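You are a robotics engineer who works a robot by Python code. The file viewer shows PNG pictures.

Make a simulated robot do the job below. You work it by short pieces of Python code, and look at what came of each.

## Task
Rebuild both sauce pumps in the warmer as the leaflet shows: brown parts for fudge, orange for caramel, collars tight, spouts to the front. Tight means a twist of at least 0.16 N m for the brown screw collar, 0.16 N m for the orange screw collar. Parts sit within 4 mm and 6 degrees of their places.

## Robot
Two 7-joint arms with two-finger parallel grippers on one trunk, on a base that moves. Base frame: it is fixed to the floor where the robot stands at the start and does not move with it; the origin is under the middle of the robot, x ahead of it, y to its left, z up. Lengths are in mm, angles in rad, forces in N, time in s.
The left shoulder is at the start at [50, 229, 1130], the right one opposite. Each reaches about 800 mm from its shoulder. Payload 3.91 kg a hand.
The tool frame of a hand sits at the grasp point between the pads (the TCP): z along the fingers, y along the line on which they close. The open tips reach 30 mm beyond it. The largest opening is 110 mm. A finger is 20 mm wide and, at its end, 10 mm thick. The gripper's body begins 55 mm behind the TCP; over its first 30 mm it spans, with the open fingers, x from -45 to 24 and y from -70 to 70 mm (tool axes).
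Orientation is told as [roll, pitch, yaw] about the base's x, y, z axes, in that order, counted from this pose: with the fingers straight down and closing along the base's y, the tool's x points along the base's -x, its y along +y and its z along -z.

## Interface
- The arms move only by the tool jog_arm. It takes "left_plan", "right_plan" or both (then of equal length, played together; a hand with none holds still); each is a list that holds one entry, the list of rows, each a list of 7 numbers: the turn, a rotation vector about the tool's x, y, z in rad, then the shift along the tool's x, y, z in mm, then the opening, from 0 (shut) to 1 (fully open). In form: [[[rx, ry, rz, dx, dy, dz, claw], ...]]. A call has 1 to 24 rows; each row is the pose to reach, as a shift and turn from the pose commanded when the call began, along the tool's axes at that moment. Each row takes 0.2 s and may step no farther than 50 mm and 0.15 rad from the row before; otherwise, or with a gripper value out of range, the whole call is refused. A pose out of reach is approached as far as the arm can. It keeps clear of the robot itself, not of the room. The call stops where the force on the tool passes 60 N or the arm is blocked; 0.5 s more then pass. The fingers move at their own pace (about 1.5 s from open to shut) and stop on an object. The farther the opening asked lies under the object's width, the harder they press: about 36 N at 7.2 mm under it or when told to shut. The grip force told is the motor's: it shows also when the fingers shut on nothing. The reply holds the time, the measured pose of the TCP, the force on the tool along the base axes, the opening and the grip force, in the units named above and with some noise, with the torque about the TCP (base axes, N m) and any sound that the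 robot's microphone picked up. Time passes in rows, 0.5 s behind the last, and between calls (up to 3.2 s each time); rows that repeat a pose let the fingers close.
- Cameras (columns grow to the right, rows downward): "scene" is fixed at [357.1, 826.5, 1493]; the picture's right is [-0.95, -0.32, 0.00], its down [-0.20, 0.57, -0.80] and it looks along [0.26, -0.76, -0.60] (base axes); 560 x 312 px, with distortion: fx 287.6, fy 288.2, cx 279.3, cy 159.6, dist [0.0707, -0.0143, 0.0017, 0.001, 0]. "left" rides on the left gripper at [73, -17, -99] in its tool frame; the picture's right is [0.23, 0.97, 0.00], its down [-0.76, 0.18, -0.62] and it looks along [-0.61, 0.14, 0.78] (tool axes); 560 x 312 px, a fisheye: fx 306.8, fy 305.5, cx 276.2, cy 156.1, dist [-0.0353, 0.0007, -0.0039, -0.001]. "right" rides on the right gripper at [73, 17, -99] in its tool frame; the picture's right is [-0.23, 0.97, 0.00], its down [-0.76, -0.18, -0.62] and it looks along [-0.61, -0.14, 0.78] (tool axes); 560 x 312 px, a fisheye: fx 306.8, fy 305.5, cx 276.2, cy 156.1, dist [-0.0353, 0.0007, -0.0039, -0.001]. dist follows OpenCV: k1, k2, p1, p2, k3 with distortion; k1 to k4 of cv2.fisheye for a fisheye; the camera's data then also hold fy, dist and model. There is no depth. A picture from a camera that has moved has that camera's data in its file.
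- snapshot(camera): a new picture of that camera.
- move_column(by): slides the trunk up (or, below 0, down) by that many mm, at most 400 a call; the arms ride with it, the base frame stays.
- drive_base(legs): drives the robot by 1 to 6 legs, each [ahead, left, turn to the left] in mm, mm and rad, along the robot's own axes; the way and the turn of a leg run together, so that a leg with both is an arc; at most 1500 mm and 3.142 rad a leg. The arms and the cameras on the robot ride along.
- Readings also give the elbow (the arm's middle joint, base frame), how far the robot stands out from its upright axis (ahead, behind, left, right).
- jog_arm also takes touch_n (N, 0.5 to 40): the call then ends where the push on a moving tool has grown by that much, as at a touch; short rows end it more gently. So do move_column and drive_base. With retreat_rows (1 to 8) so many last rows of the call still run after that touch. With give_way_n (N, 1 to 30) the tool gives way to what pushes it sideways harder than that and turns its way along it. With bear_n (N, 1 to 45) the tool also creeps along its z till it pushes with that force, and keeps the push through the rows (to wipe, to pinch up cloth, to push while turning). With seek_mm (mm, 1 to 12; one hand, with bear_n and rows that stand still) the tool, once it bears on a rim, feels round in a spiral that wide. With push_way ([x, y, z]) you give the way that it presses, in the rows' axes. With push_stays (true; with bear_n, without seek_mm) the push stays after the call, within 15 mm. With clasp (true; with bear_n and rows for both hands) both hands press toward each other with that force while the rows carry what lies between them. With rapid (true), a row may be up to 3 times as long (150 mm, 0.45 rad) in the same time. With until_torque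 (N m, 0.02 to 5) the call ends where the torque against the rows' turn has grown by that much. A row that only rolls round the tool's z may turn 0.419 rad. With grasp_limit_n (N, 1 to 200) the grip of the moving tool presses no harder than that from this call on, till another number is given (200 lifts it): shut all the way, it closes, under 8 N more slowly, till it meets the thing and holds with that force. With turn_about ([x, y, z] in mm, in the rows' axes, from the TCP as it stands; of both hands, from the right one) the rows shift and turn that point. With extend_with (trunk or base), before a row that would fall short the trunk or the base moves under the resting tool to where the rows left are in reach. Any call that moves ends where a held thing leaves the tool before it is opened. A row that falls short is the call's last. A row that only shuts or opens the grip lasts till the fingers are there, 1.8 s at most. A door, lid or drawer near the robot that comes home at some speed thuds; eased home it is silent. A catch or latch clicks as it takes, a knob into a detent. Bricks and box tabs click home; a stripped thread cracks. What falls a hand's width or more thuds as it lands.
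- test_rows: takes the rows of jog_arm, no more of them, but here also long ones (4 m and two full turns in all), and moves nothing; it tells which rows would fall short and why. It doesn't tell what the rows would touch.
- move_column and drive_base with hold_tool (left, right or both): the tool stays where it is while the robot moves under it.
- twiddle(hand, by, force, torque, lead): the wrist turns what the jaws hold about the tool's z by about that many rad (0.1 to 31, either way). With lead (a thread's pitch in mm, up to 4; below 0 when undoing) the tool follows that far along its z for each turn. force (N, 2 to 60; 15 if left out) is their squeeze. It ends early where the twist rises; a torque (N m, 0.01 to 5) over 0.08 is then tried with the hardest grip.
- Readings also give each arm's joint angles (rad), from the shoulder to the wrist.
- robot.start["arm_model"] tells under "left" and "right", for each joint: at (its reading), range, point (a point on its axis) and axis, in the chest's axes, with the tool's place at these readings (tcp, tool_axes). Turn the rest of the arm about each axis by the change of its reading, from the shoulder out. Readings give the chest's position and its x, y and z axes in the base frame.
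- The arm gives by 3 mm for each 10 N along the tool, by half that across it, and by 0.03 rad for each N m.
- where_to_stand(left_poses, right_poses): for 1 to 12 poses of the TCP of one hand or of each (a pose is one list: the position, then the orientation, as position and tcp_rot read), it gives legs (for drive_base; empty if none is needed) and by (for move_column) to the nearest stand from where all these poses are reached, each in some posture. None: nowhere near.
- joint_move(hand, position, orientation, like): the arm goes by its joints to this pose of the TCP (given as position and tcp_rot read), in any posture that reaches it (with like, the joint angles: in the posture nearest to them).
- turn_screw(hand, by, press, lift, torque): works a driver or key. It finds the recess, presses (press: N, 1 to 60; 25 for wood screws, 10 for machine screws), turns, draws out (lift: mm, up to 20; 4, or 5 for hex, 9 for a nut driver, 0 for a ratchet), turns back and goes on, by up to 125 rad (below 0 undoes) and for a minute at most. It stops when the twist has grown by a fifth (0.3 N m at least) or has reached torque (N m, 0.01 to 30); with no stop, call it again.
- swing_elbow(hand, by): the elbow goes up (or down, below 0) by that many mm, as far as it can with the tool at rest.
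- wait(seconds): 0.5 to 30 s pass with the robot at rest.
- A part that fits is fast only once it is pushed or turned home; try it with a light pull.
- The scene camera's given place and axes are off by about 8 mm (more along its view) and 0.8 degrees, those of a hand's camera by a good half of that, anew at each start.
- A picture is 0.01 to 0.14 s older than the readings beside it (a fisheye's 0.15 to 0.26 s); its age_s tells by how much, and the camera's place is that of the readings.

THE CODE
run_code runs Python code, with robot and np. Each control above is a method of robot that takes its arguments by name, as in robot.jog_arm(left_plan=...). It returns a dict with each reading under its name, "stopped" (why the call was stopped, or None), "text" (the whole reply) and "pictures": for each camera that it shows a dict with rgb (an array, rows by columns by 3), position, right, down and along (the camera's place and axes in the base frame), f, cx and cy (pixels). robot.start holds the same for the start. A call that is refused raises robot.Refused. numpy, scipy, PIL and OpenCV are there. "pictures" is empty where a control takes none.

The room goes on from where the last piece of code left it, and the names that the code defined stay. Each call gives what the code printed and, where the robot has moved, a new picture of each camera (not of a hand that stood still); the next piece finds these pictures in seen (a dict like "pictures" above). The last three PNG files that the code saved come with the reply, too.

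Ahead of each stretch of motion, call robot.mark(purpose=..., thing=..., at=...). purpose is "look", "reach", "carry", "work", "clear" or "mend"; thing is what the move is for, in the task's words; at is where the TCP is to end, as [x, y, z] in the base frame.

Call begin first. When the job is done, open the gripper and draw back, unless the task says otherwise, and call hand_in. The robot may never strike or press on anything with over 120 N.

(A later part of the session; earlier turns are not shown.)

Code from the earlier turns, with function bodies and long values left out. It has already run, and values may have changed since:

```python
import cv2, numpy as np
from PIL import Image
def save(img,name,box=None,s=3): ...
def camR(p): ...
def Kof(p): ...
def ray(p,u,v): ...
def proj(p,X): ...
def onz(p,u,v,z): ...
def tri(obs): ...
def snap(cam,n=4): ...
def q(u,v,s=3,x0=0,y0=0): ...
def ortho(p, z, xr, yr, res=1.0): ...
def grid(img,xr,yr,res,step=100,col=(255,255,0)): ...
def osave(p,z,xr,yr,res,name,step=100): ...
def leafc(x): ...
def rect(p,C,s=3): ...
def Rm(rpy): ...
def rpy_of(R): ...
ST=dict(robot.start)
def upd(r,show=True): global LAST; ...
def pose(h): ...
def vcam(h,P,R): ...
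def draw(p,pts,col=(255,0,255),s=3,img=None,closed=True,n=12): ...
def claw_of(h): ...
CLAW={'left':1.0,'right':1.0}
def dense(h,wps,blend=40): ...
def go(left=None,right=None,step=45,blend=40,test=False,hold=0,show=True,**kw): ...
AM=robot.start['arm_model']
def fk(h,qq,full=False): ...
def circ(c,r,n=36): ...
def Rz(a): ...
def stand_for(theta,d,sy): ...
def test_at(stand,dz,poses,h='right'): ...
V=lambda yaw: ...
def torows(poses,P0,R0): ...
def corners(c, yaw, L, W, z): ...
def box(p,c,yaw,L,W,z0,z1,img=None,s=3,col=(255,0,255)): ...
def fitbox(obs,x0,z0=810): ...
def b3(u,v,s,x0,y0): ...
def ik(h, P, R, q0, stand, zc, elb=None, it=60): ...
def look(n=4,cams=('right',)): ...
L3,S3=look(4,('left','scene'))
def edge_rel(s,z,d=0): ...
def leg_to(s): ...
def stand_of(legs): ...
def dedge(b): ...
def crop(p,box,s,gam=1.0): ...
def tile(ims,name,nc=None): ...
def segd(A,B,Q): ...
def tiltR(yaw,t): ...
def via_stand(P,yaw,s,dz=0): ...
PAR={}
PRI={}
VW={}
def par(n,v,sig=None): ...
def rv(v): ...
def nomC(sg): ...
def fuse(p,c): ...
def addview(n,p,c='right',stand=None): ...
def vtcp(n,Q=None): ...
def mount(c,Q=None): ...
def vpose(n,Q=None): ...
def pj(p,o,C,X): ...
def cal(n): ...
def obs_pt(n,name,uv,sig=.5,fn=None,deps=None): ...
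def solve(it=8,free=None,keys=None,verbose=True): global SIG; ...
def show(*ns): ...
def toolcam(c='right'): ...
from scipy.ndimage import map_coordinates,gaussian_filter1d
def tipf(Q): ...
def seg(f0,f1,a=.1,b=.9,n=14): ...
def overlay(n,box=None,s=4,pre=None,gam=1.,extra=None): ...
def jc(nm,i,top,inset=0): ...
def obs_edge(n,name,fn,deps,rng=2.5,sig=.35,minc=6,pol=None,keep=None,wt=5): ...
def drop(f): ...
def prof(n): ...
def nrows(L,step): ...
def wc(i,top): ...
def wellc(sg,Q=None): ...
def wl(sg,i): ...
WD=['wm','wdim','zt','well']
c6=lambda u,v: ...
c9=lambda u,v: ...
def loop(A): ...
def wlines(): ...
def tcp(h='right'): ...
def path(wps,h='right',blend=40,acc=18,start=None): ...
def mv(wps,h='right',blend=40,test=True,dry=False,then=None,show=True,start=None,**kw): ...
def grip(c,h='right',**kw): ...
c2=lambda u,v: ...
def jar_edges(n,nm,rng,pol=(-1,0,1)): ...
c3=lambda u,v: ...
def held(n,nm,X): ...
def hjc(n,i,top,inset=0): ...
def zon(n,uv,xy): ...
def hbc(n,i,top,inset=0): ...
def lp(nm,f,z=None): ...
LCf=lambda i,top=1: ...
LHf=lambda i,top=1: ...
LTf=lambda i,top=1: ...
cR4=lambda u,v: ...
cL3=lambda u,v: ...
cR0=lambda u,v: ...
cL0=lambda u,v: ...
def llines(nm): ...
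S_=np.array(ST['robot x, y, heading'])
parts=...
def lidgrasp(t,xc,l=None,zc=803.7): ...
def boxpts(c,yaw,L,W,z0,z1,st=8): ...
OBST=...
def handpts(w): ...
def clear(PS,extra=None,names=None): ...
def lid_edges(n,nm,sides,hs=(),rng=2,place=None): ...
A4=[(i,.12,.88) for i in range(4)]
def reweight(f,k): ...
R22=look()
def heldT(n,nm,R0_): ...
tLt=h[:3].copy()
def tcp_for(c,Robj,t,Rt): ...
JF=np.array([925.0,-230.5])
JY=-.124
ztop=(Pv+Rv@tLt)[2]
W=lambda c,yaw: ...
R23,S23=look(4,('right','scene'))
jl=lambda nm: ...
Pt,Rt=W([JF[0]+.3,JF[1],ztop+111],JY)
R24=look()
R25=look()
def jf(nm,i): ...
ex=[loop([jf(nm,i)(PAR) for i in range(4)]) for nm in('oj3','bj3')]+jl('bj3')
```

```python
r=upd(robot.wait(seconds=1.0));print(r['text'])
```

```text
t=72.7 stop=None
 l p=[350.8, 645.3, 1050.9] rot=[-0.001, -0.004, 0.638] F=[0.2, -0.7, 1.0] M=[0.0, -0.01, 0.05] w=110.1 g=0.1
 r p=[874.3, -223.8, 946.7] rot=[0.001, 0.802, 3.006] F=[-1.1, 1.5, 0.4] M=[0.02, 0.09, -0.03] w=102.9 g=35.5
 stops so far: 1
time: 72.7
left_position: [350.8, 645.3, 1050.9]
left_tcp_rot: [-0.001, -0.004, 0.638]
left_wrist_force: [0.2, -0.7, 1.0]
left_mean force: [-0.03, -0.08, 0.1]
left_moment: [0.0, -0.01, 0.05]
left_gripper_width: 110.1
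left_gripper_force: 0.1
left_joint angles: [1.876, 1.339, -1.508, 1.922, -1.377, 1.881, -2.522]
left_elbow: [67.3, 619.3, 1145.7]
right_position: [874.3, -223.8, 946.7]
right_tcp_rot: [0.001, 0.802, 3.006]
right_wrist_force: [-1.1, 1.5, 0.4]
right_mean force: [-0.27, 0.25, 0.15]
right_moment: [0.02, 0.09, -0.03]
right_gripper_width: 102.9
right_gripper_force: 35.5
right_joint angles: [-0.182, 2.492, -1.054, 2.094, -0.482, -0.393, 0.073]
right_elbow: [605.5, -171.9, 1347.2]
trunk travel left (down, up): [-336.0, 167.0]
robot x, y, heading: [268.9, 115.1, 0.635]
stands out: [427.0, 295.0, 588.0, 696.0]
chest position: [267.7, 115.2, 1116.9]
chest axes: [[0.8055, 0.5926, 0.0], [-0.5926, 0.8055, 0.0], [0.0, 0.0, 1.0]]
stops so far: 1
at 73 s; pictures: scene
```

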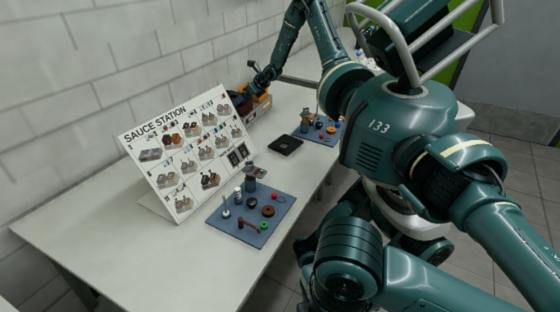

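```python
def bear(offs,n,h='right',way=(0,0,-1),**kw):
    P,R=tcp(h);rows=[[0,0,0,*map(float,R.T@np.array(o,float)),CLAW[h]] for o in offs]
    r=upd(robot.jog_arm(**{h+'_plan':[rows]},bear_n=n,push_way=[float(x) for x in R.T@np.array(way,float)],**kw));print(' moved',(tcp(h)[0]-P).round(1),r.get(h+'_mean force'));return r
U=Rz(JY)[:,0];Vv=Rz(JY)[:,1]
r=bear([U*min(k+1,8)*.35 for k in range(13)],4)
R26=look();addview('R26',R26)
tile([crop(R25,(150,0,430,220),3,.5),crop(R26,(150,0,430,220),3,.5)],'a.png')
```

```text
t=75.5 stop=None
 l p=[350.5, 645.4, 1050.8] rot=[-0.001, -0.005, 0.638] F=[0.7, -1.3, -0.1] M=[-0.01, 0.02, 0.0] w=110.1 g=0.1
 r p=[877.9, -225.0, 939.9] rot=[0.0, 0.804, 3.003] F=[-1.2, -0.5, 3.5] M=[-0.01, 0.12, 0.0] w=102.9 g=35.7
 right joints allow a turn about the tool's z of: [5.934, -3.316]
 stops so far: 1
 moved [ 3.3 -0.9 -7.5] [-0.13, 0.02, 1.11]
cam in tool [ 72.   17.1 -99.2] in fk [ 73.2  17.4 -98.4] rot [-0.4786 -0.6054  1.7219] [-0.4774 -0.6038  1.7246]
at 75 s; pictures: scene, right, a.png
```

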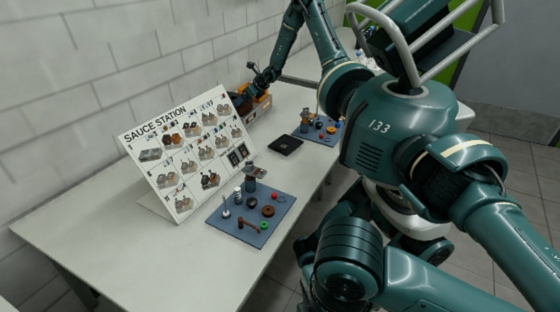

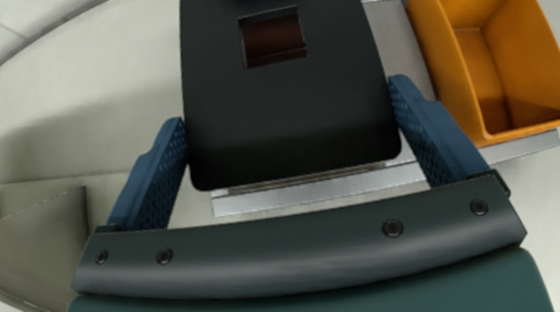

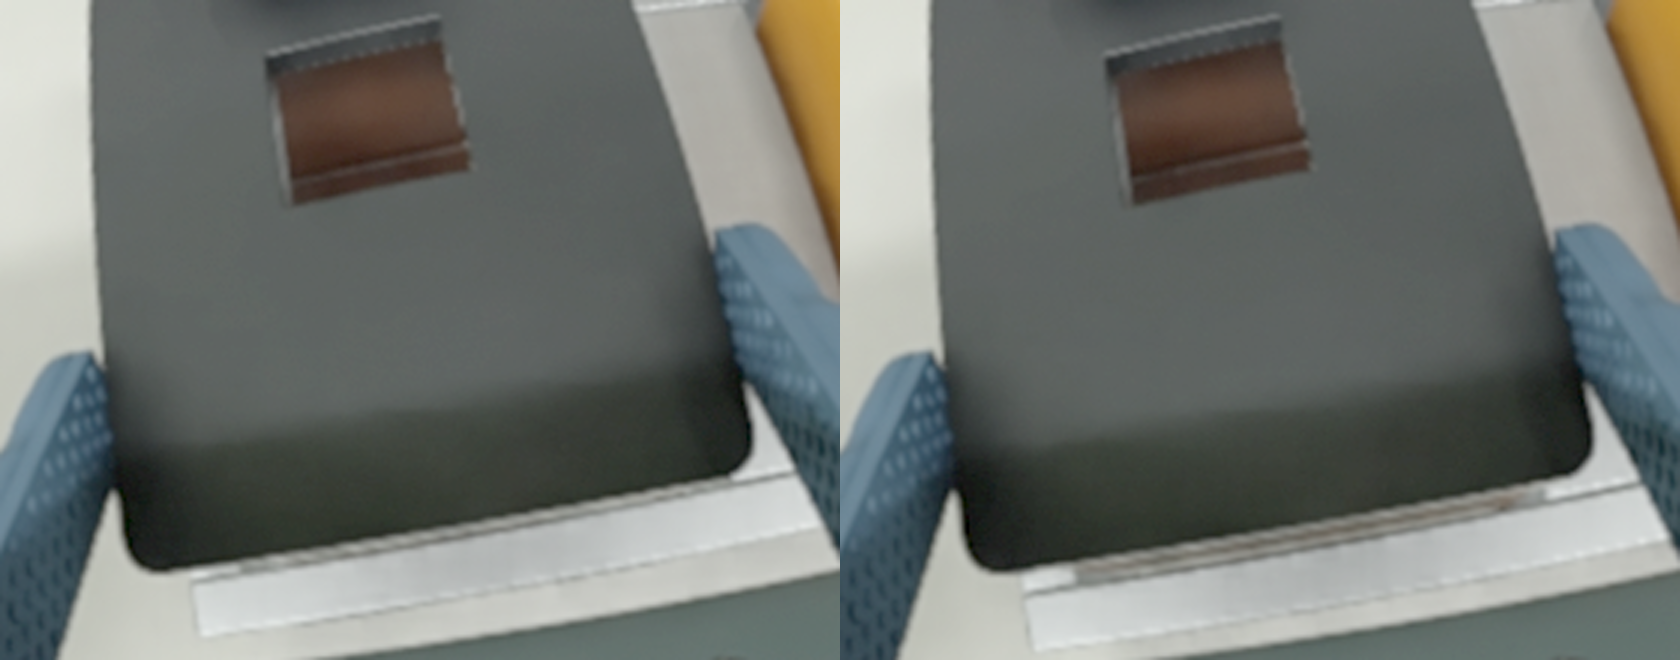

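```python
for n in('R25','R26'):
  for rng in(3,1.5):
    obs_edge(n,'woN',seg(wc(0,1),wc(1,1),.03,.42),WD,rng,minc=3);obs_edge(n,'wfN',seg(wl(1,0),wl(1,1),.05,.95),WD,min(rng,2),pol=1,minc=3)
    obs_edge(n,'ojNi',seg(jc('oj3',0,1,3),jc('oj3',1,1,3)),['oj3','jdim'],rng,pol=1,minc=3);obs_edge(n,'ojLi',seg(jc('oj3',3,1,3),jc('oj3',0,1,3),.3,.9),['oj3','jdim'],rng,pol=1,minc=3)
    solve(free=['v_'+n],verbose=False)
  P,R=vtcp(n);c=P+R@tLt;print(n,'lid',c.round(1),'rel well',(Rz(-JY)@(c-np.r_[wellc(1),0])).round(1),PAR['v_'+n].round(3))
def peak(n,u,v0,v1):
    a=VW[n]['p']['rgb'].astype(float).mean(2);vs=np.arange(v0,v1,.1);I=np.mean([map_coordinates(a,[vs-.2*d,np.full_like(vs,u+d)],order=3) for d in range(-6,7)],0);return vs[I.argmax()]
for n in('R24','R25','R26'):
    v=peak(n,278,50,58);X=onz(cal(n),278,v,816.5);print(n,round(v,2),'floor line u rel well',(Rz(-JY)@(X-np.r_[wellc(1),0])).round(1))
print('orange',(Rz(-JY)@(onz(cal('R23'),*q(1300,196,5,200,0),816.5)-np.r_[PAR['oj3'][:2],0])).round(1))
Image.fromarray(overlay('R26',(170,130,440,220),7,gam=.6,extra=wlines()[:2])).save('a.png')
```

```text
R25 lid [ 923.9 -230.6  927.9] rel well [-9.000e-01 -0.000e+00  9.279e+02] [-0.705  0.377 -0.347  0.    -0.    -0.002]
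R26 lid [ 926.9 -230.9  920.4] rel well [  2.    0.  920.4] [-0.9    0.745 -0.477  0.    -0.    -0.001]
R24 54.6 floor line u rel well [ 56.1   6.9 816.5]
R25 54.1 floor line u rel well [ 56.3   6.4 816.5]
R26 53.2 floor line u rel well [ 56.5   5.7 816.5]
orange [ 54.9 -28.3 816.5]
at 75 s; pictures: a.png
```

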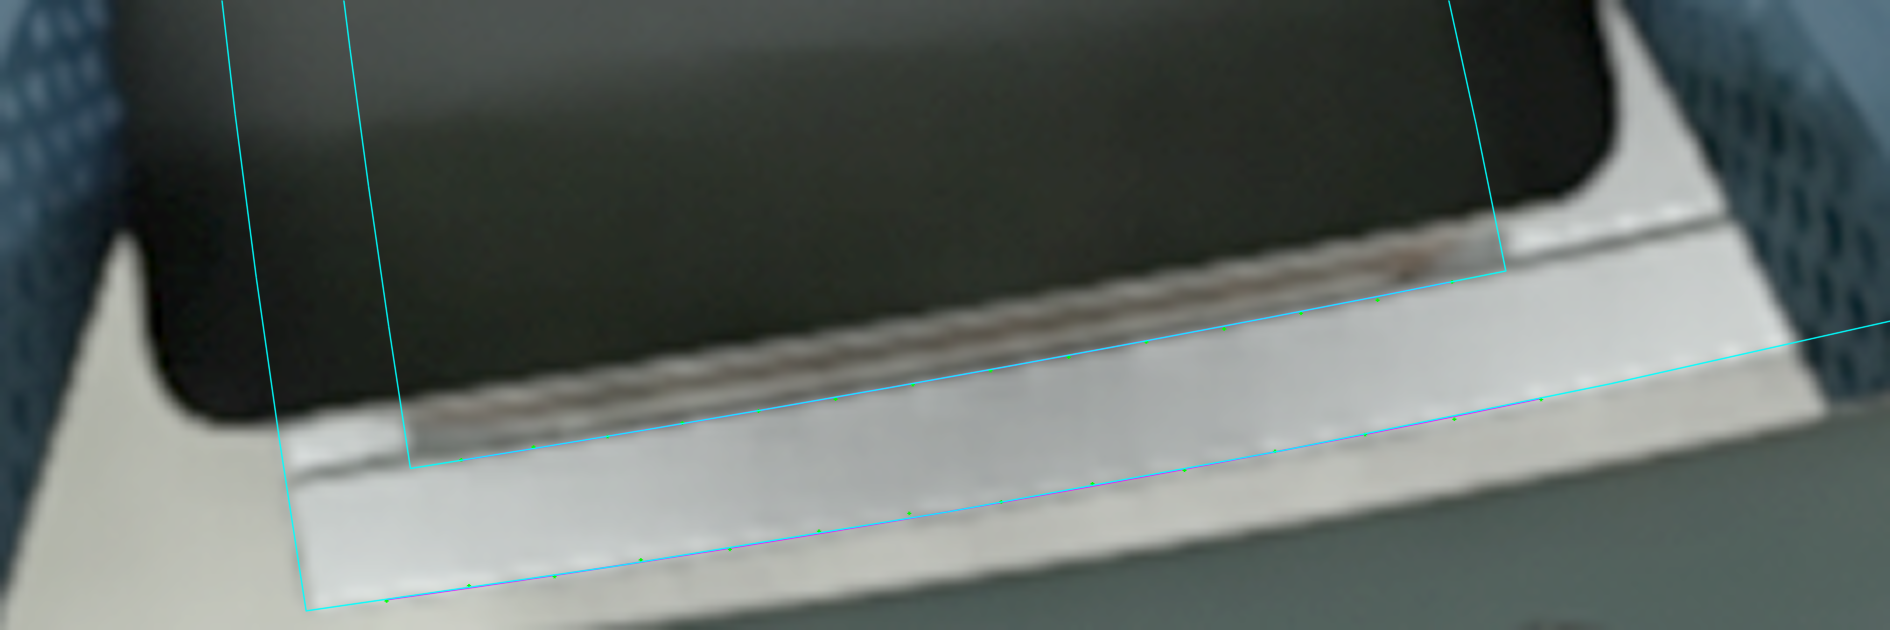

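```python
P,R=tcp()
d=R.T@(-2.1*U+[0,0,.3])
r=upd(robot.jog_arm(right_plan=[[[0,0,0,*map(float,d*.5),0.],[0,0,0,*map(float,d),0.],[0,0,0,*map(float,d),0.],[0,0,0,*map(float,d),1.]]]));CLAW['right']=1.
R27=look();addview('R27',R27)
l1=PAR['l1'];Y1=l1[2]+np.pi;H1=np.r_[l1[:2],940]+Rz(l1[2])@[20,0,0]
P,R=tcp()
wp=[(P+[-15,0,45],R,1.,30),([760,-170,1000],tiltR(3.7,.35)),(H1,V(Y1))]
mv(wp+[(np.r_[l1[:2],834],V(Y1))],dry=True)
OBST['bodyR']=boxpts([595,-240],-.18,80,42,800,925);OBST['lidF']=boxpts(wellc(1),-.123,124,104,913,921)
clear(path(wp)[0][2:])
```

```text
t=76.5 stop=None
 l p=[350.7, 645.3, 1050.9] rot=[-0.001, -0.004, 0.638] F=[0.4, -0.2, -0.1] M=[-0.01, 0.02, 0.04] w=110.1 g=0.1
 r p=[875.2, -223.9, 939.2] rot=[0.005, 0.799, 3.01] F=[-0.1, 0.6, 0.2] M=[0.03, -0.01, -0.02] w=110.1 g=0.2
 right joints allow a turn about the tool's z of: [5.934, -3.316]
 stops so far: 1
cam in tool [ 71.4  18.  -98.6] in fk [ 73.   17.9 -98.7] rot [-0.4782 -0.6038  1.7241] [-0.4774 -0.6046  1.7248]
19 rows (each 1): right hand would fall short: row 8, 9, 10, 11, 12, 13, 14, 15, 16, 17, 18, 19 (row 8: joint 7 at its end (1 is at the shoulder); short by 16.0 mm and 0.105 rad; another posture of the arm reaches the last pose; with extend_with the robot looks for a place from which the rows are in reach)
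14 {'leaf': (82, 3), 'jarF': (44, 0), 'jarC': (58, 0), 'warmer': (89, 0), 'bodyR': (104, 10), 'lidF': (36, 0)}
at 77 s; pictures: scene, right
```

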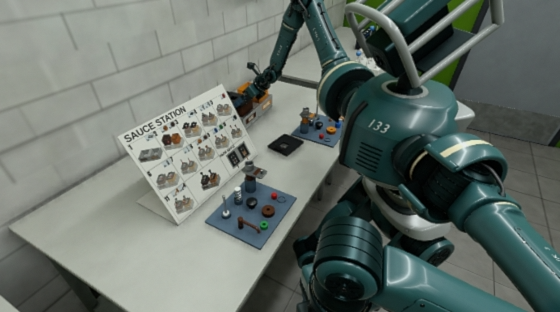

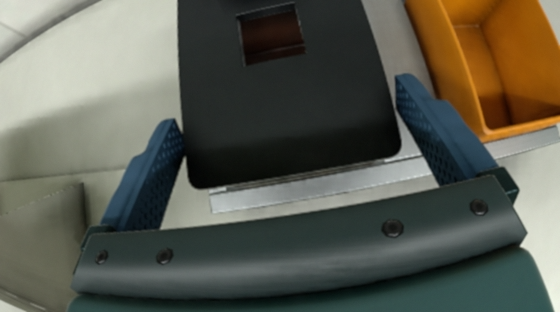

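```python
addview('S3',S3,'scene');pS=cal('S3')
def ony(p,u,v,y): d=ray(p,u,v);o=p['position'];return (o+d*(y-o[1])/d[1]).round()
for nm,(u,v),y in(('hip centre',(610,412),190),('plate front top',(545,375),185),('plate front mid',(490,425),180),('plate front low',(440,490),175),('ridge',(450,405),120),('ridge low',(385,465),120),('knee',(350,600),170)):
    print(nm,ony(pS,*q(u+900,v+300),y))
p3=cal('R3')
for nm,(u,v),x in(('outer top',(655,505),10),('outer mid',(645,440),30)):
    d=ray(p3,*q(u+400,v+100));o=p3['position'];print(nm,(o+d*(x-o[0])/d[0]).round())
E=np.array([onz(cal(n),*q(*uv),798) for n,uv in(('R7',(594,517)),('R7',(1100,333)),('R7',(1500,198)),('R14',(1497,100)),('R14',(1480,360)),('R4',(700,295)),('R4',(1200,548)))]);print(E.round());print(np.polyfit(E[:,1],E[:,0],1))
```

```text
hip centre [-26. 190. 881.]
plate front top [ 26. 185. 901.]
plate front mid [ 39. 180. 819.]
plate front low [ 43. 175. 706.]
ridge [ 49. 120. 771.]
ridge low [ 75. 120. 655.]
knee [ 63. 170. 466.]
outer top [  10. -182.  750.]
outer mid [  30. -182.  696.]
[[ 579.  663.  798.]
 [ 535.  425.  798.]
 [ 497.  224.  798.]
 [ 397. -352.  798.]
 [ 418. -222.  798.]
 [ 502.  247.  798.]
 [ 431. -119.  798.]]
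[1.81232490e-01 4.57594736e+02]
at 77 s; pictures: none, as the robot has not moved
```

```python
P,R=tcp()
robot.mark(purpose='clear',thing='lid on the fudge jar',at=(P+[0,0,150]).round().tolist())
upd(robot.move_column(by=150));print(ST['chest position'],ST['robot x, y, heading'],ST['right_joint angles'])
R28,S28=look(4,('right','scene'));addview('R28',R28)
par('lF',[*wellc(1),JY,920.]);
Image.fromarray(overlay('R28',(150,30,480,200),5,gam=.6,extra=wlines()+llines('lF'))).save('a.png')
```

```text
t=79.1 stop=the arm was blocked (the scanner: something stands in the trunk's way); the commanded pose is now the measured one
 l p=[351.1, 644.6, 1105.5] rot=[-0.001, -0.004, 0.638] F=[1.0, -1.5, 0.2] M=[0.0, 0.02, -0.03] w=110.1 g=0.1
 r p=[873.1, -224.7, 992.8] rot=[0.005, 0.799, 3.008] F=[0.4, 1.1, 0.2] M=[0.02, 0.0, 0.01] w=110.1 g=0.1
 stops so far: 2
 stopped: the arm was blocked (the scanner: something stands in the trunk's way); the commanded pose is now the measured one
[268.4, 114.7, 1170.6] [268.9, 115.1, 0.635] [-0.199, 2.468, -1.045, 2.089, -0.456, -0.41, 0.042]
cam in tool [ 74.4  16.8 -96.7] in fk [ 74.   17.3 -97.6] rot [-0.4789 -0.6009  1.7213] [-0.4789 -0.6     1.7238]
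at 79 s; pictures: scene, right, left, a.png
```

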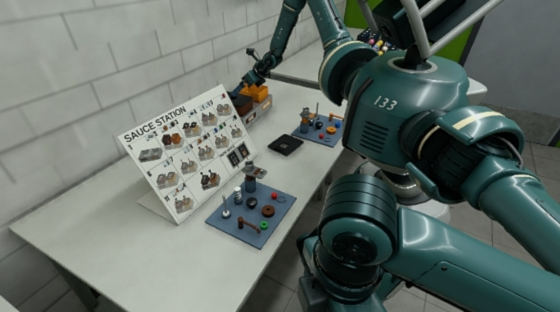

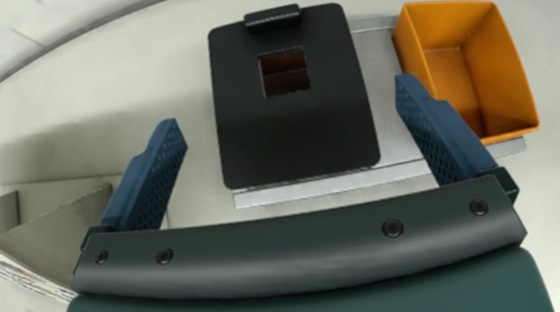

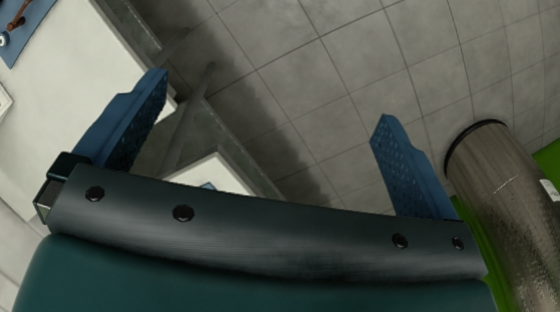

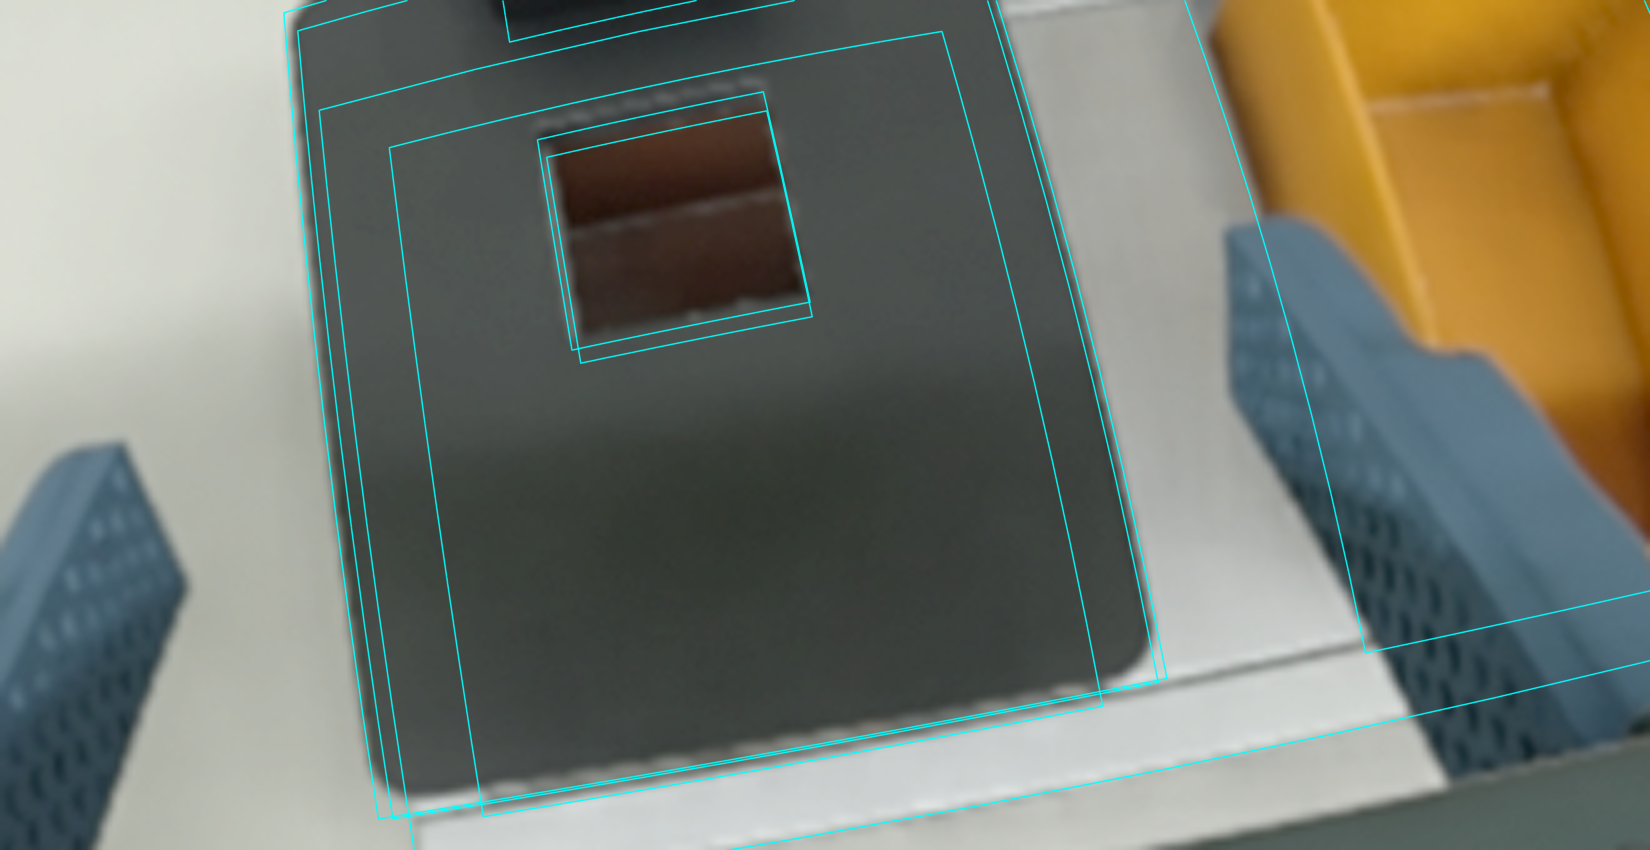

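```python
m=AM['right'];AX=np.array(m['axis']);AX/=np.linalg.norm(AX,axis=1)[:,None];PT=np.array(m['point']);Q0=np.array(m['at']);RG=np.array(m['range']);TC0=np.array(m['tcp']);TR0=np.array(m['tool_axes']).T
def fkf(qq):
    R=np.eye(3);t=np.zeros(3);pts=np.zeros((7,3));axs=np.zeros((7,3))
    for i in range(7):
        pts[i]=R@PT[i]+t;axs[i]=R@AX[i];Ri=rv(AX[i]*(qq[i]-Q0[i]));t=t+R@(PT[i]-Ri@PT[i]);R=R@Ri
    return R@TC0+t,R@TR0,pts,axs
def ikf(P,R,qq,stand,zc,it=60,mg=.05):
    Pl=Rz(-stand[2])@(np.array(P,float)-[stand[0],stand[1],zc]);Rl=Rz(-stand[2])@R;qq=np.array(qq,float)
    for k in range(it):
        p,r,pts,ax=fkf(qq);e=np.r_[Pl-p,300*cv2.Rodrigues(Rl@r.T)[0].ravel()]
        if np.linalg.norm(e)<.2: break
        J=np.vstack([np.cross(ax,p-pts).T,300*ax.T]);w=np.ones(7)
        for _ in range(2):
            Jw=J*w;d=w*(Jw.T@np.linalg.solve(Jw@Jw.T+100*np.eye(6),e));hit=((qq<=RG[:,0]+mg+1e-6)&(d<0))|((qq>=RG[:,1]-mg-1e-6)&(d>0))
            if not hit.any():break
            w[hit]=0
        qq=np.clip(qq+d*min(1,.5/np.abs(d).max()),RG[:,0]+mg,RG[:,1]-mg)
    return qq,np.linalg.norm(e),pts@Rz(stand[2]).T+[stand[0],stand[1],zc]
rng_=np.random.default_rng(0)
def scan(P,R,stand,zc,n=120):
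    out=[]
    for i in range(n):
        qq,e,pts=ikf(P,R,rng_.uniform(RG[:,0],RG[:,1]),stand,zc)
        if e<1: out.append((qq,pts[3]))
    return out
for k in('red','blue','body','plunger'):
  for dz in(0,70):
    P=np.array(parts[k])+[0,0,dz];sol=scan(P,V(2.95),S_,1170.6);print(k,dz,len(sol))
    seen_=[]
    for qq,el in sorted(sol,key=lambda t:t[1][0]):
        if all(np.abs(qq-s).max()>.9 for s in seen_): seen_.append(qq);print('   ',qq.round(1),el.round())
```

```text
red 0 90
    [-1.1 -0.1  1.1  2.5 -2.3  1.6  0.2] [ 220. -194. 1021.]
    [-0.7 -0.3  1.3  2.5  0.6 -2.   3. ] [ 261. -101.  928.]
    [ 1.1  2.5 -2.3  2.5  0.9 -0.7 -2.2] [ 381. -328. 1268.]
    [ 1.1  2.5 -2.3  2.5 -2.2  0.7  0.9] [ 381. -328. 1268.]
    [ 0.2  2.1 -1.9  2.5 -0.3 -0.4 -0.7] [ 582. -280. 1313.]
    [ 0.1  2.1 -1.9  2.5  2.8  0.4  2.6] [ 588. -276. 1312.]
    [ 0.7  0.   2.2  2.5  2.5  2.  -1.8] [616.  49. 927.]
    [ 0.7  0.1  2.2  2.5 -0.6 -1.9  1.4] [620.  49. 929.]
    [ 2.9  1.1  1.6  2.5 -0.7 -0.5 -0.1] [ 640. -244. 1299.]
    [ 2.4  1.   1.9  2.5  2.3  0.6 -3. ] [ 688. -203. 1274.]
    [-1.1  2.2 -1.1  2.5  2.2  0.8 -2.7] [ 724. -159. 1238.]
    [-1.1  2.2 -1.1  2.5 -1.  -0.8  0.4] [ 724. -159. 1238.]
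    [ 1.8  0.9  2.2  2.5 -1.  -1.   0.5] [ 741. -126. 1207.]
code68:18: RuntimeWarning: divide by zero encountered in scalar divide
  qq=np.clip(qq+d*min(1,.5/np.abs(d).max()),RG[:,0]+mg,RG[:,1]-mg)
red 70 0
blue 0 79
    [-1.1 -0.1  1.4  2.1  1.  -1.6  2.9] [ 212. -186. 1026.]
    [-1.  -0.1  1.5  2.1 -2.2  1.7 -0.4] [ 226. -169.  993.]
    [ 0.8  2.5 -2.4  2.1 -1.4  0.2  0. ] [ 405. -308. 1322.]
    [ 0.7  2.4 -2.4  2.1  2.  -0.1  3. ] [ 442. -308. 1328.]
    [ 0.7  2.4 -2.4  2.1 -0.2  0.  -1.1] [ 466. -306. 1329.]
    [ 0.6  2.3 -2.4  2.1 -2.8 -0.   1.5] [ 472. -306. 1329.]
    [ 0.5  2.2 -2.4  2.1  1.4  0.2 -2.6] [ 521. -299. 1324.]
    [ 2.9  1.2  1.1  2.1  1.7  0.6 -2.6] [ 630. -266. 1274.]
    [ 2.9  1.2  1.1  2.1 -1.5 -0.6  0.5] [ 630. -266. 1274.]
    [ 0.5  0.5  2.4  2.1  2.4  2.  -2. ] [ 631. -105.  931.]
    [ 0.5  0.5  2.4  2.1 -0.8 -1.9  1.1] [ 635. -106.  934.]
    [-0.4  1.9 -1.9  2.1 -1.5 -0.7  0.5] [ 645. -259. 1262.]
    [-0.4  1.9 -1.9  2.1  1.7  0.7 -2.6] [ 648. -257. 1259.]
    [ 1.8  1.2  2.   2.1 -1.3 -1.1  0.6] [ 700. -217. 1183.]
blue 70 73
    [-1.1 -0.1  1.6  2.2  1.2 -1.8  2.9] [ 218. -194. 1026.]
    [-1.  -0.1  1.6  2.2 -2.   1.9 -0.3] [ 223. -192. 1015.]
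    [ 0.4  2.5 -2.3  2.2  0.2  0.2 -1.5] [ 476. -258. 1389.]
    [ 0.4  2.5 -2.3  2.2 -2.8 -0.2  1.5] [ 483. -257. 1389.]
    [ 0.   2.3 -2.2  2.2  1.2  0.5 -2.4] [ 580. -243. 1363.]
    [-0.   2.3 -2.2  2.2 -1.9 -0.5  0.8] [ 584. -242. 1361.]
    [ 2.9  0.9  1.   2.2 -1.8 -0.6  0.7] [ 622. -233. 1338.]
    [ 2.9  0.9  1.   2.2  1.4  0.6 -2.4] [ 623. -233. 1337.]
    [ 0.7  0.8  2.2  2.2 -1.1 -2.   0.9] [ 679. -148.  997.]
    [ 0.7  0.8  2.2  2.2  2.   1.9 -2.3] [ 688. -151. 1012.]
    [-1.   2.1 -1.7  2.2  1.6  1.1 -2.5] [ 697. -205. 1246.]
    [-1.   2.1 -1.7  2.2 -1.5 -1.1  0.7] [ 699. -204. 1242.]
    [ 1.8  1.1  1.7  2.2  1.7  1.2 -2.5] [ 713. -193. 1202.]
body 0 104
    [-1.1  0.4  1.3  2.4  1.2 -1.8 -2.7] [ 322. -292. 1038.]
    [-1.1  0.4  1.3  2.4 -1.9  1.8  0.4] [ 322. -291. 1037.]
    [ 0.9  2.5 -1.7  2.4 -1.6  0.8  0.6] [ 410. -311. 1318.]
    [ 0.9  2.5 -1.7  2.4  1.6 -0.8 -2.5] [ 410. -311. 1318.]
    [ 0.   2.5 -1.5  2.4  2.6 -0.1  3. ] [ 564. -211. 1401.]
    [ 0.   2.5 -1.5  2.4 -0.4  0.1 -0.3] [ 569. -207. 1401.]
    [-0.1  2.5 -1.5  2.4 -2.8 -0.1  2.1] [ 586. -193. 1401.]
    [-0.1  2.5 -1.5  2.4  0.6  0.1 -1.2] [ 592. -188. 1401.]
    [ 2.9  0.7  1.7  2.4 -2.2 -0.2  1.5] [ 610. -172. 1398.]
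    [ 2.9  0.7  1.7  2.4  1.   0.2 -1.6] [ 610. -172. 1398.]
    [-0.5  2.5 -1.4  2.4 -1.8 -0.4  1.2] [ 653. -132. 1382.]
    [ 1.   0.2  1.8  2.4 -1.1 -2.   1.4] [ 696.   29. 1000.]
    [ 1.   0.3  1.8  2.4  2.   1.9 -1.8] [ 701.   30. 1009.]
    [ 2.   0.5  1.8  2.4  1.6  1.  -2. ] [ 738.  -25. 1271.]
    [ 1.9  0.5  1.8  2.4 -1.5 -1.   1.1] [ 741.  -19. 1261.]
body 70 39
    [ 2.9  0.4  1.6  2.4  0.5  0.4 -1.2] [ 575. -110. 1444.]
    [ 2.9  0.4  1.6  2.4 -2.6 -0.4  1.9] [ 576. -110. 1444.]
    [ 1.2  0.4  1.5  2.4  1.7  2.  -1.9] [ 733.   12. 1066.]
    [ 1.3  0.4  1.5  2.4 -1.5 -1.9  1.2] [ 738.   16. 1084.]
plunger 0 73
    [-1.1  0.3  1.5  2.  -2.   1.8 -0.1] [ 301. -281. 1038.]
    [ 0.6  2.5 -1.9  2.  -0.9  0.5 -0.2] [ 440. -287. 1358.]
    [ 0.6  2.5 -1.9  2.   2.2 -0.5  2.9] [ 441. -287. 1358.]
    [ 0.1  2.4 -1.9  2.   0.3  0.4 -1.3] [ 560. -242. 1376.]
    [ 0.1  2.4 -1.9  2.  -2.8 -0.4  1.8] [ 565. -240. 1376.]
    [ 2.9  0.8  1.3  2.  -2.3 -0.5  1.4] [ 620. -214. 1359.]
    [ 2.9  0.8  1.3  2.   0.9  0.5 -1.7] [ 621. -214. 1359.]
    [-0.7  2.2 -1.6  2.  -1.9 -0.8  1.2] [ 688. -176. 1307.]
    [ 0.8  0.7  1.9  2.   2.1  1.9 -1.9] [ 698. -112. 1005.]
    [ 0.9  0.7  1.9  2.  -1.1 -1.9  1.2] [ 706. -111. 1018.]
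    [-1.1  2.2 -1.5  2.   1.5  1.  -2. ] [ 723. -151. 1254.]
plunger 70 58
    [-0.2  2.5 -1.9  2.   0.6  0.6 -1.5] [ 586. -181. 1408.]
    [ 2.9  0.6  1.3  2.   0.7  0.7 -1.6] [ 602. -174. 1402.]
    [-0.3  2.5 -1.9  2.  -2.3 -0.7  1.5] [ 625. -165. 1391.]
    [ 2.3  0.8  1.4  2.  -1.9 -1.1  1.2] [ 704. -134. 1314.]
    [ 1.   0.8  1.7  2.   1.8  2.  -2. ] [ 724. -129. 1067.]
    [ 1.   0.8  1.7  2.  -1.3 -1.9  1.2] [ 724. -129. 1068.]
at 79 s; pictures: none, as the robot has not moved
```

```python
r=robot.where_to_stand(right_poses=[list(P)+[0,0,2.95] for P in parts.values()]+[[520,-218,920,0,0,2.95],[610,-240,1010,0,0,2.95]]);print(r['text'])
H1=np.r_[l1[:2],950]+Rz(l1[2])@[20,0,0]
q0=np.array(ST['right_joint angles'])
for seed in([1.3,2.0,-1.6,2.3,-1.5,1.4,-.2],[1.,2.1,-1.5,2.3,-1.3,1.,-.2]):
    q1,e,pts=ikf(H1,V(Y1),seed,S_,1170.6);print(q1.round(2),round(e,1),pts[3].round())
    PS=[]
    for t in np.linspace(0,1,9):
        p,r_,pp,ax=fkf(q0+t*(q1-q0));PS.append((Rz(S_[2])@p+[S_[0],S_[1],1170.6],Rz(S_[2])@r_,1.))
    print(np.array([p[0] for p in PS]).round().tolist());clear(PS)
for mid in(([860,-230,1000],V(3.3)),([800,-260,1000],V(3.5)),([900,-240,1000],V(3.1))):
    mv([mid,(H1,V(Y1)),(np.r_[l1[:2],834],V(Y1)),(H1,V(Y1)),([800,-300,990],V(3.5)),([905,-380,950],V(3.01))],dry=True)
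```

```text
legs: []
by: 100.0
[ 1.49  2.11 -1.66  2.46 -1.65  1.44 -0.27] 14.7 [ 495. -346. 1181.]
[[875.0, -223.0, 992.0], [835.0, -202.0, 975.0], [794.0, -176.0, 960.0], [754.0, -149.0, 950.0], [718.0, -127.0, 942.0], [689.0, -111.0, 938.0], [670.0, -103.0, 937.0], [663.0, -102.0, 939.0], [669.0, -107.0, 948.0]]
9 {'leaf': (64, 2), 'jarF': (32, 1), 'jarC': (61, 1), 'warmer': (67, 2), 'bodyR': (71, 5), 'lidF': (25, 1)}
[ 1.09  2.12 -1.4   2.46 -1.58  1.24 -0.26] 14.7 [ 506. -336. 1240.]
[[875.0, -223.0, 992.0], [839.0, -197.0, 972.0], [801.0, -168.0, 957.0], [764.0, -142.0, 947.0], [729.0, -121.0, 942.0], [700.0, -107.0, 939.0], [679.0, -101.0, 939.0], [669.0, -102.0, 942.0], [669.0, -107.0, 948.0]]
9 {'leaf': (54, 3), 'jarF': (28, 1), 'jarC': (61, 0), 'warmer': (62, 2), 'bodyR': (83, 5), 'lidF': (21, 1)}
32 rows (each 2): every row is in reach
32 rows (each 2): every row is in reach
34 rows (each 2): every row is in reach
at 79 s; pictures: scene
```

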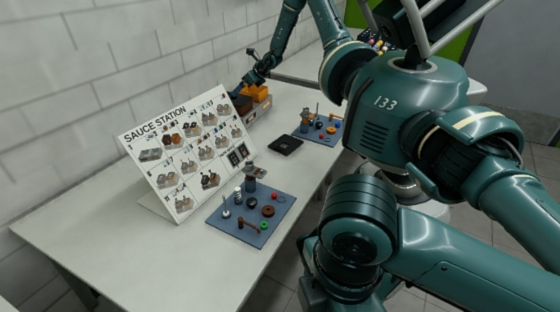

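```python
H1=np.r_[l1[:2],928]+Rz(l1[2])@[20,-6,0];print(H1)
wp=[([845,-225,1000],V(3.3)),([720,-135,985],V(4.1)),(H1,V(Y1))]
clear(path(wp)[0])
robot.mark(purpose='reach',thing='second lid',at=[float(l1[0]),float(l1[1]),833])
mv(wp)
R29,S29=look(4,('right','scene'));addview('R29',R29)
Image.fromarray(overlay('R29',(100,0,500,220),4,gam=.6,extra=llines('l1'))).save('a.png')
```

```text
[ 662.71491981 -105.13052586  928.        ]
18 {'leaf': (67, 10), 'jarF': (50, 2), 'jarC': (61, 0), 'warmer': (95, 2), 'bodyR': (97, 17), 'lidF': (42, 2)}
t=82.8 stop=None
 l p=[351.1, 644.6, 1105.9] rot=[-0.001, -0.005, 0.638] F=[-0.3, 0.5, -0.1] M=[0.01, 0.01, -0.01] w=110.1 g=0.0
 r p=[665.6, -105.0, 929.3] rot=[-0.001, 0.007, -1.885] F=[-0.1, -0.4, 0.5] M=[0.0, 0.0, 0.0] w=110.1 g=0.1
 right joints allow a turn about the tool's z of: [3.316, -2.793]
 stops so far: 2
 rows 18 off [2.1 0.5 1.7] [ 0.006 -0.001  0.002] q [0.169, 2.313, -0.951, 2.484, -1.538, 0.588, -0.168] elbow [569.4, -248.3, 1368.7]
cam in tool [ 72.1  16.3 -98.8] in fk [ 71.7  18.1 -98.1] rot [-0.4809 -0.6034  1.725 ] [-0.4795 -0.6028  1.7257]
at 83 s; pictures: scene, right, a.png
```

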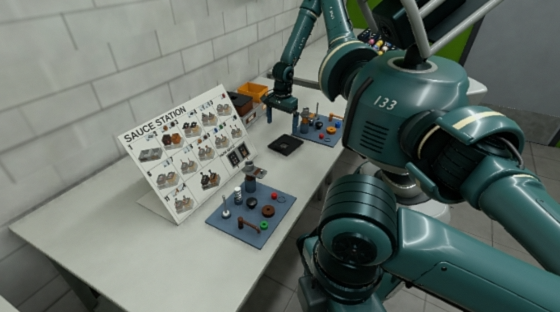

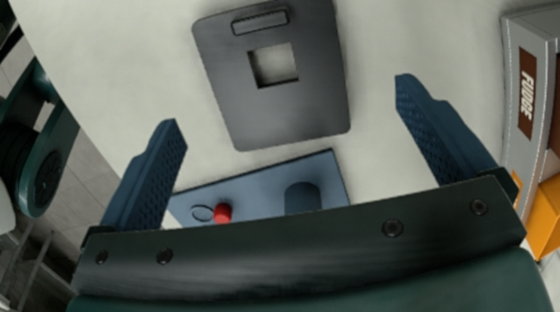

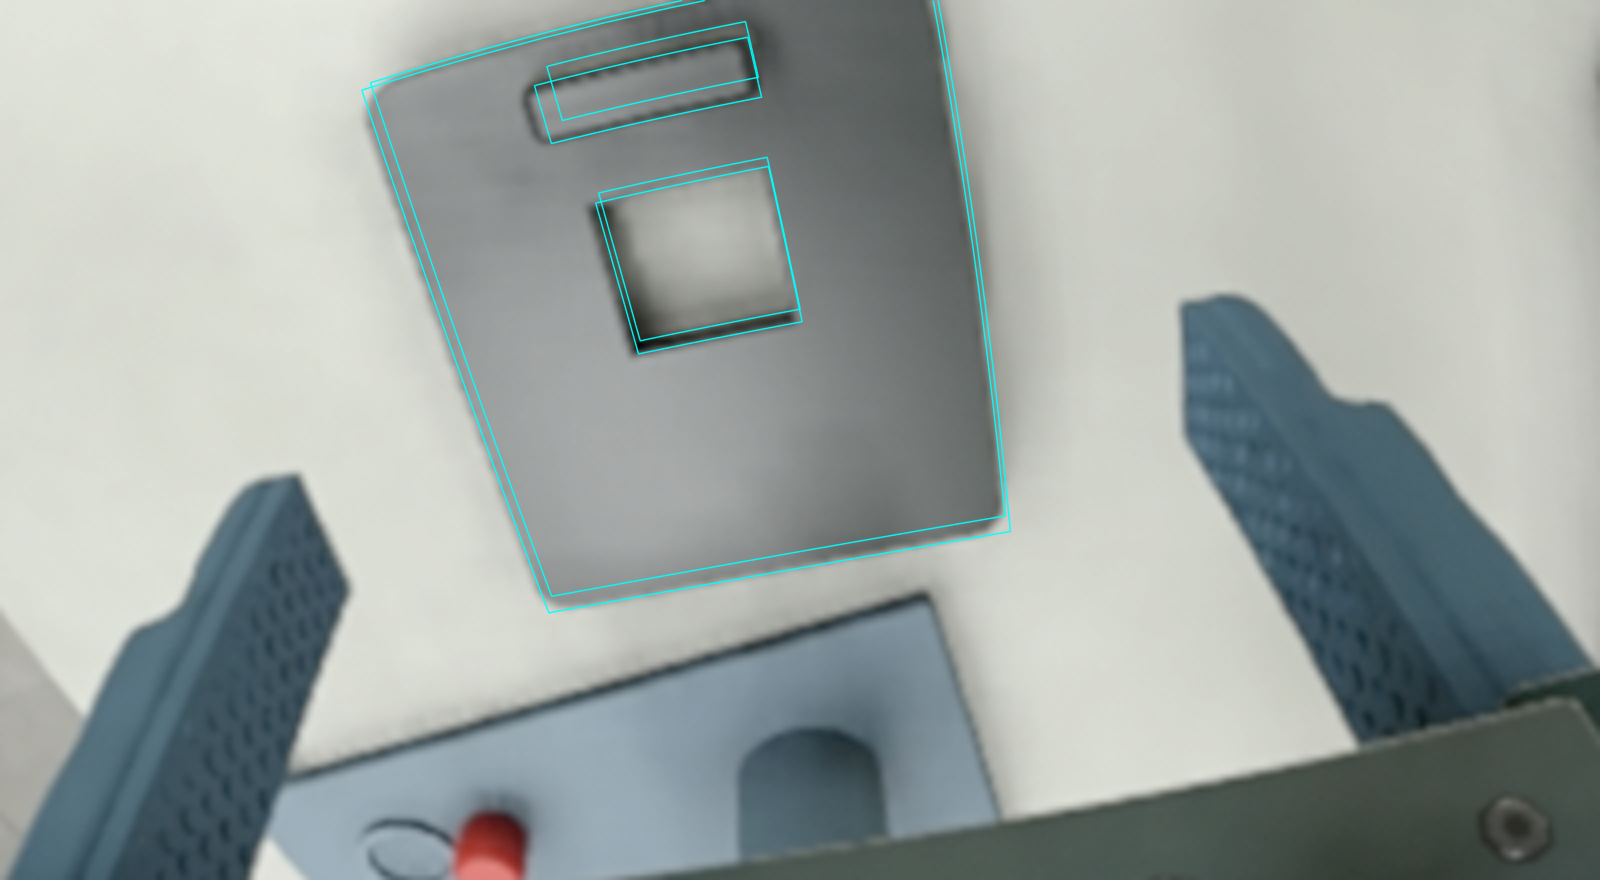

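```python
drop(lambda k:k[1].startswith(('l1s','l1h','l1t','l2s','l2h')))
par('l1',[650.7,-121.8,1.254,811.5],[3,3,.02,1.5]);par('ldim',[124,104,13.5,6],[.5,.3,1,.5]);par('lhole',[12.1,32.4],[.2,.2])
for rng in(3,1.5):
    lid_edges('R29','l1',[(1,.15,.85),(2,.3,.85),(3,.12,.88)],A4,rng);solve(free=['l1'],verbose=False)
show('l1');l1=PAR['l1'];Y1=l1[2]+np.pi
G=np.r_[l1[:2],833]+Rz(l1[2])@[2,0,0]
mv([(G+[0,0,45],V(Y1),1.,30),(G+[0,0,14],None,None,14)],blend=15)
R30=look();addview('R30',R30)
for rng in(3,1.5):
    lid_edges('R30','l1',[(1,.5,.85),(3,.15,.5)],A4,rng);solve(free=['l1','v_R29'],verbose=False)
show('l1');P,R=vtcp('R30');print('lid in tool',(R.T@(PAR['l1'][[0,1,3]]-P)).round(1))
Image.fromarray(overlay('R30',(100,0,500,220),4,gam=.6,extra=llines('l1')[:4])).save('a.png')
```

```text
l1 [ 649.557 -122.273    1.26   810.542] +- [0.103 0.138 0.003 0.367]
t=84.4 stop=None
 l p=[351.2, 644.6, 1105.8] rot=[-0.001, -0.004, 0.638] F=[-0.4, 0.8, -0.5] M=[0.0, -0.01, 0.0] w=110.1 g=0.1
 r p=[648.0, -121.3, 847.0] rot=[0.003, -0.002, -1.878] F=[0.8, 0.1, 0.9] M=[0.02, -0.01, -0.02] w=110.1 g=0.0
 right joints allow a turn about the tool's z of: [2.967, -4.189]
 stops so far: 2
 rows 7 off [-2.3 -0.3 -0. ] [-0.003 -0.002  0.004] q [0.106, 2.03, -1.127, 2.407, -2.086, 0.583, 0.183] elbow [611.2, -274.1, 1293.1]
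cam in tool [ 73.7  16.8 -98.5] in fk [ 72.5  17.4 -98.6] rot [-0.4789 -0.6057  1.7233] [-0.4791 -0.6053  1.7238]
l1 [ 650.781 -123.137    1.259  809.627] +- [0.078 0.104 0.003 0.196]
lid in tool [-1.3  3.4 37.5]
at 84 s; pictures: scene, right, a.png
```

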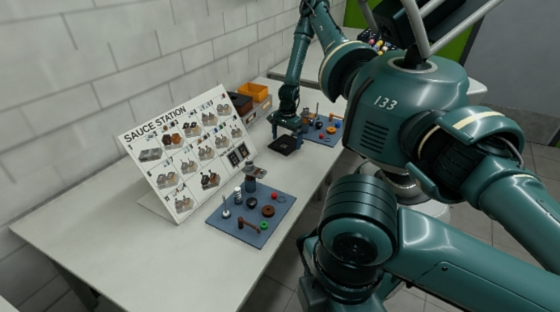

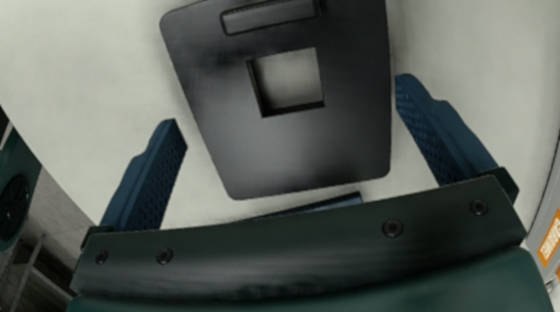

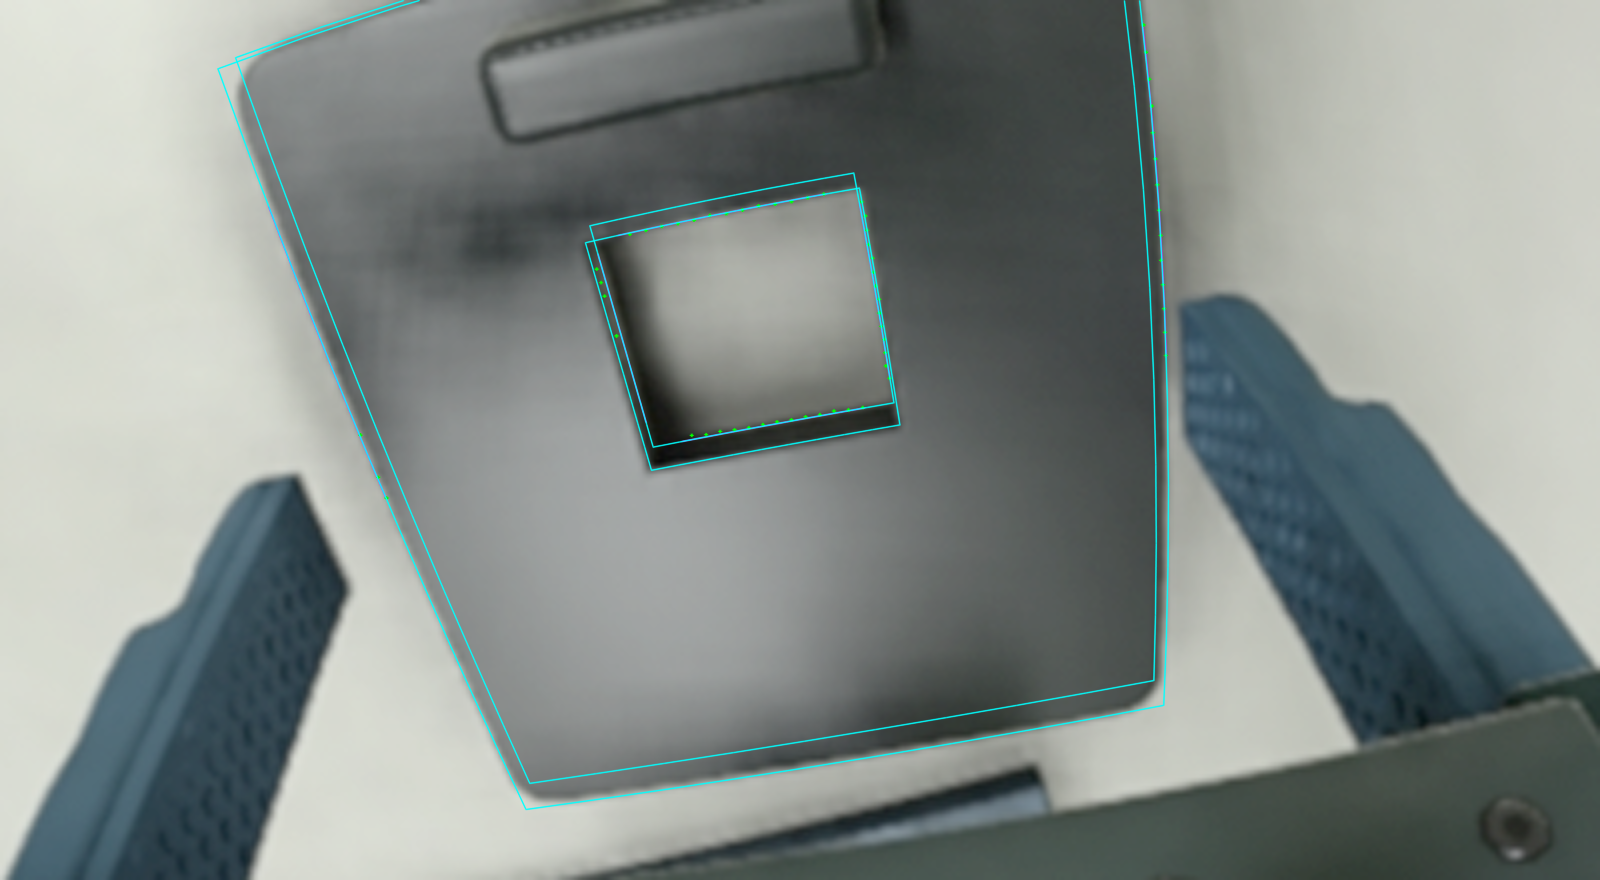

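```python
P,R=vtcp('R30');Pn=tcp()[0];l1=PAR['l1']
d=np.r_[l1[:2],0]+Rz(l1[2])@[1,0,0]-P*[1,1,0]
r=mv([(Pn+d+[0,0,-4],V(l1[2]+np.pi),1.,4),(np.r_[(Pn+d)[:2],831.5],None,None,5)],blend=2,touch_n=5)
if tcp()[0][2]<834:
    grip(0.);R31=look();addview('R31',R31)
```

```text
t=85.7 stop=None
 l p=[351.1, 644.7, 1105.8] rot=[-0.001, -0.004, 0.638] F=[-0.3, -1.6, -0.6] M=[-0.02, 0.02, 0.02] w=110.1 g=0.1
 r p=[653.5, -123.9, 832.7] rot=[-0.002, -0.001, -1.882] F=[0.1, -0.1, -0.4] M=[0.03, 0.01, -0.01] w=110.1 g=0.2
 right joints allow a turn about the tool's z of: [2.967, -4.189]
 stops so far: 2
 rows 5 off [ 1.6 -1.1  1. ] [-0.001  0.003 -0.   ] q [0.094, 1.979, -1.133, 2.36, -2.101, 0.583, 0.182] elbow [614.0, -274.7, 1278.7]
t=86.7 stop=None
 l p=[351.1, 644.6, 1105.8] rot=[-0.001, -0.004, 0.638] F=[-0.1, 0.3, 0.4] M=[0.01, 0.01, 0.0] w=110.1 g=0.1
 r p=[653.4, -124.0, 832.5] rot=[-0.003, -0.001, -1.882] F=[-0.5, -0.5, 0.3] M=[0.08, 0.05, 0.04] w=102.7 g=35.8
 right joints allow a turn about the tool's z of: [2.967, -4.189]
 stops so far: 2
cam in tool [ 73.5  16.4 -97.9] in fk [ 72.3  18.4 -98.5] rot [-0.4793 -0.6047  1.7239] [-0.4813 -0.603   1.7229]
at 87 s; pictures: scene, right
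```

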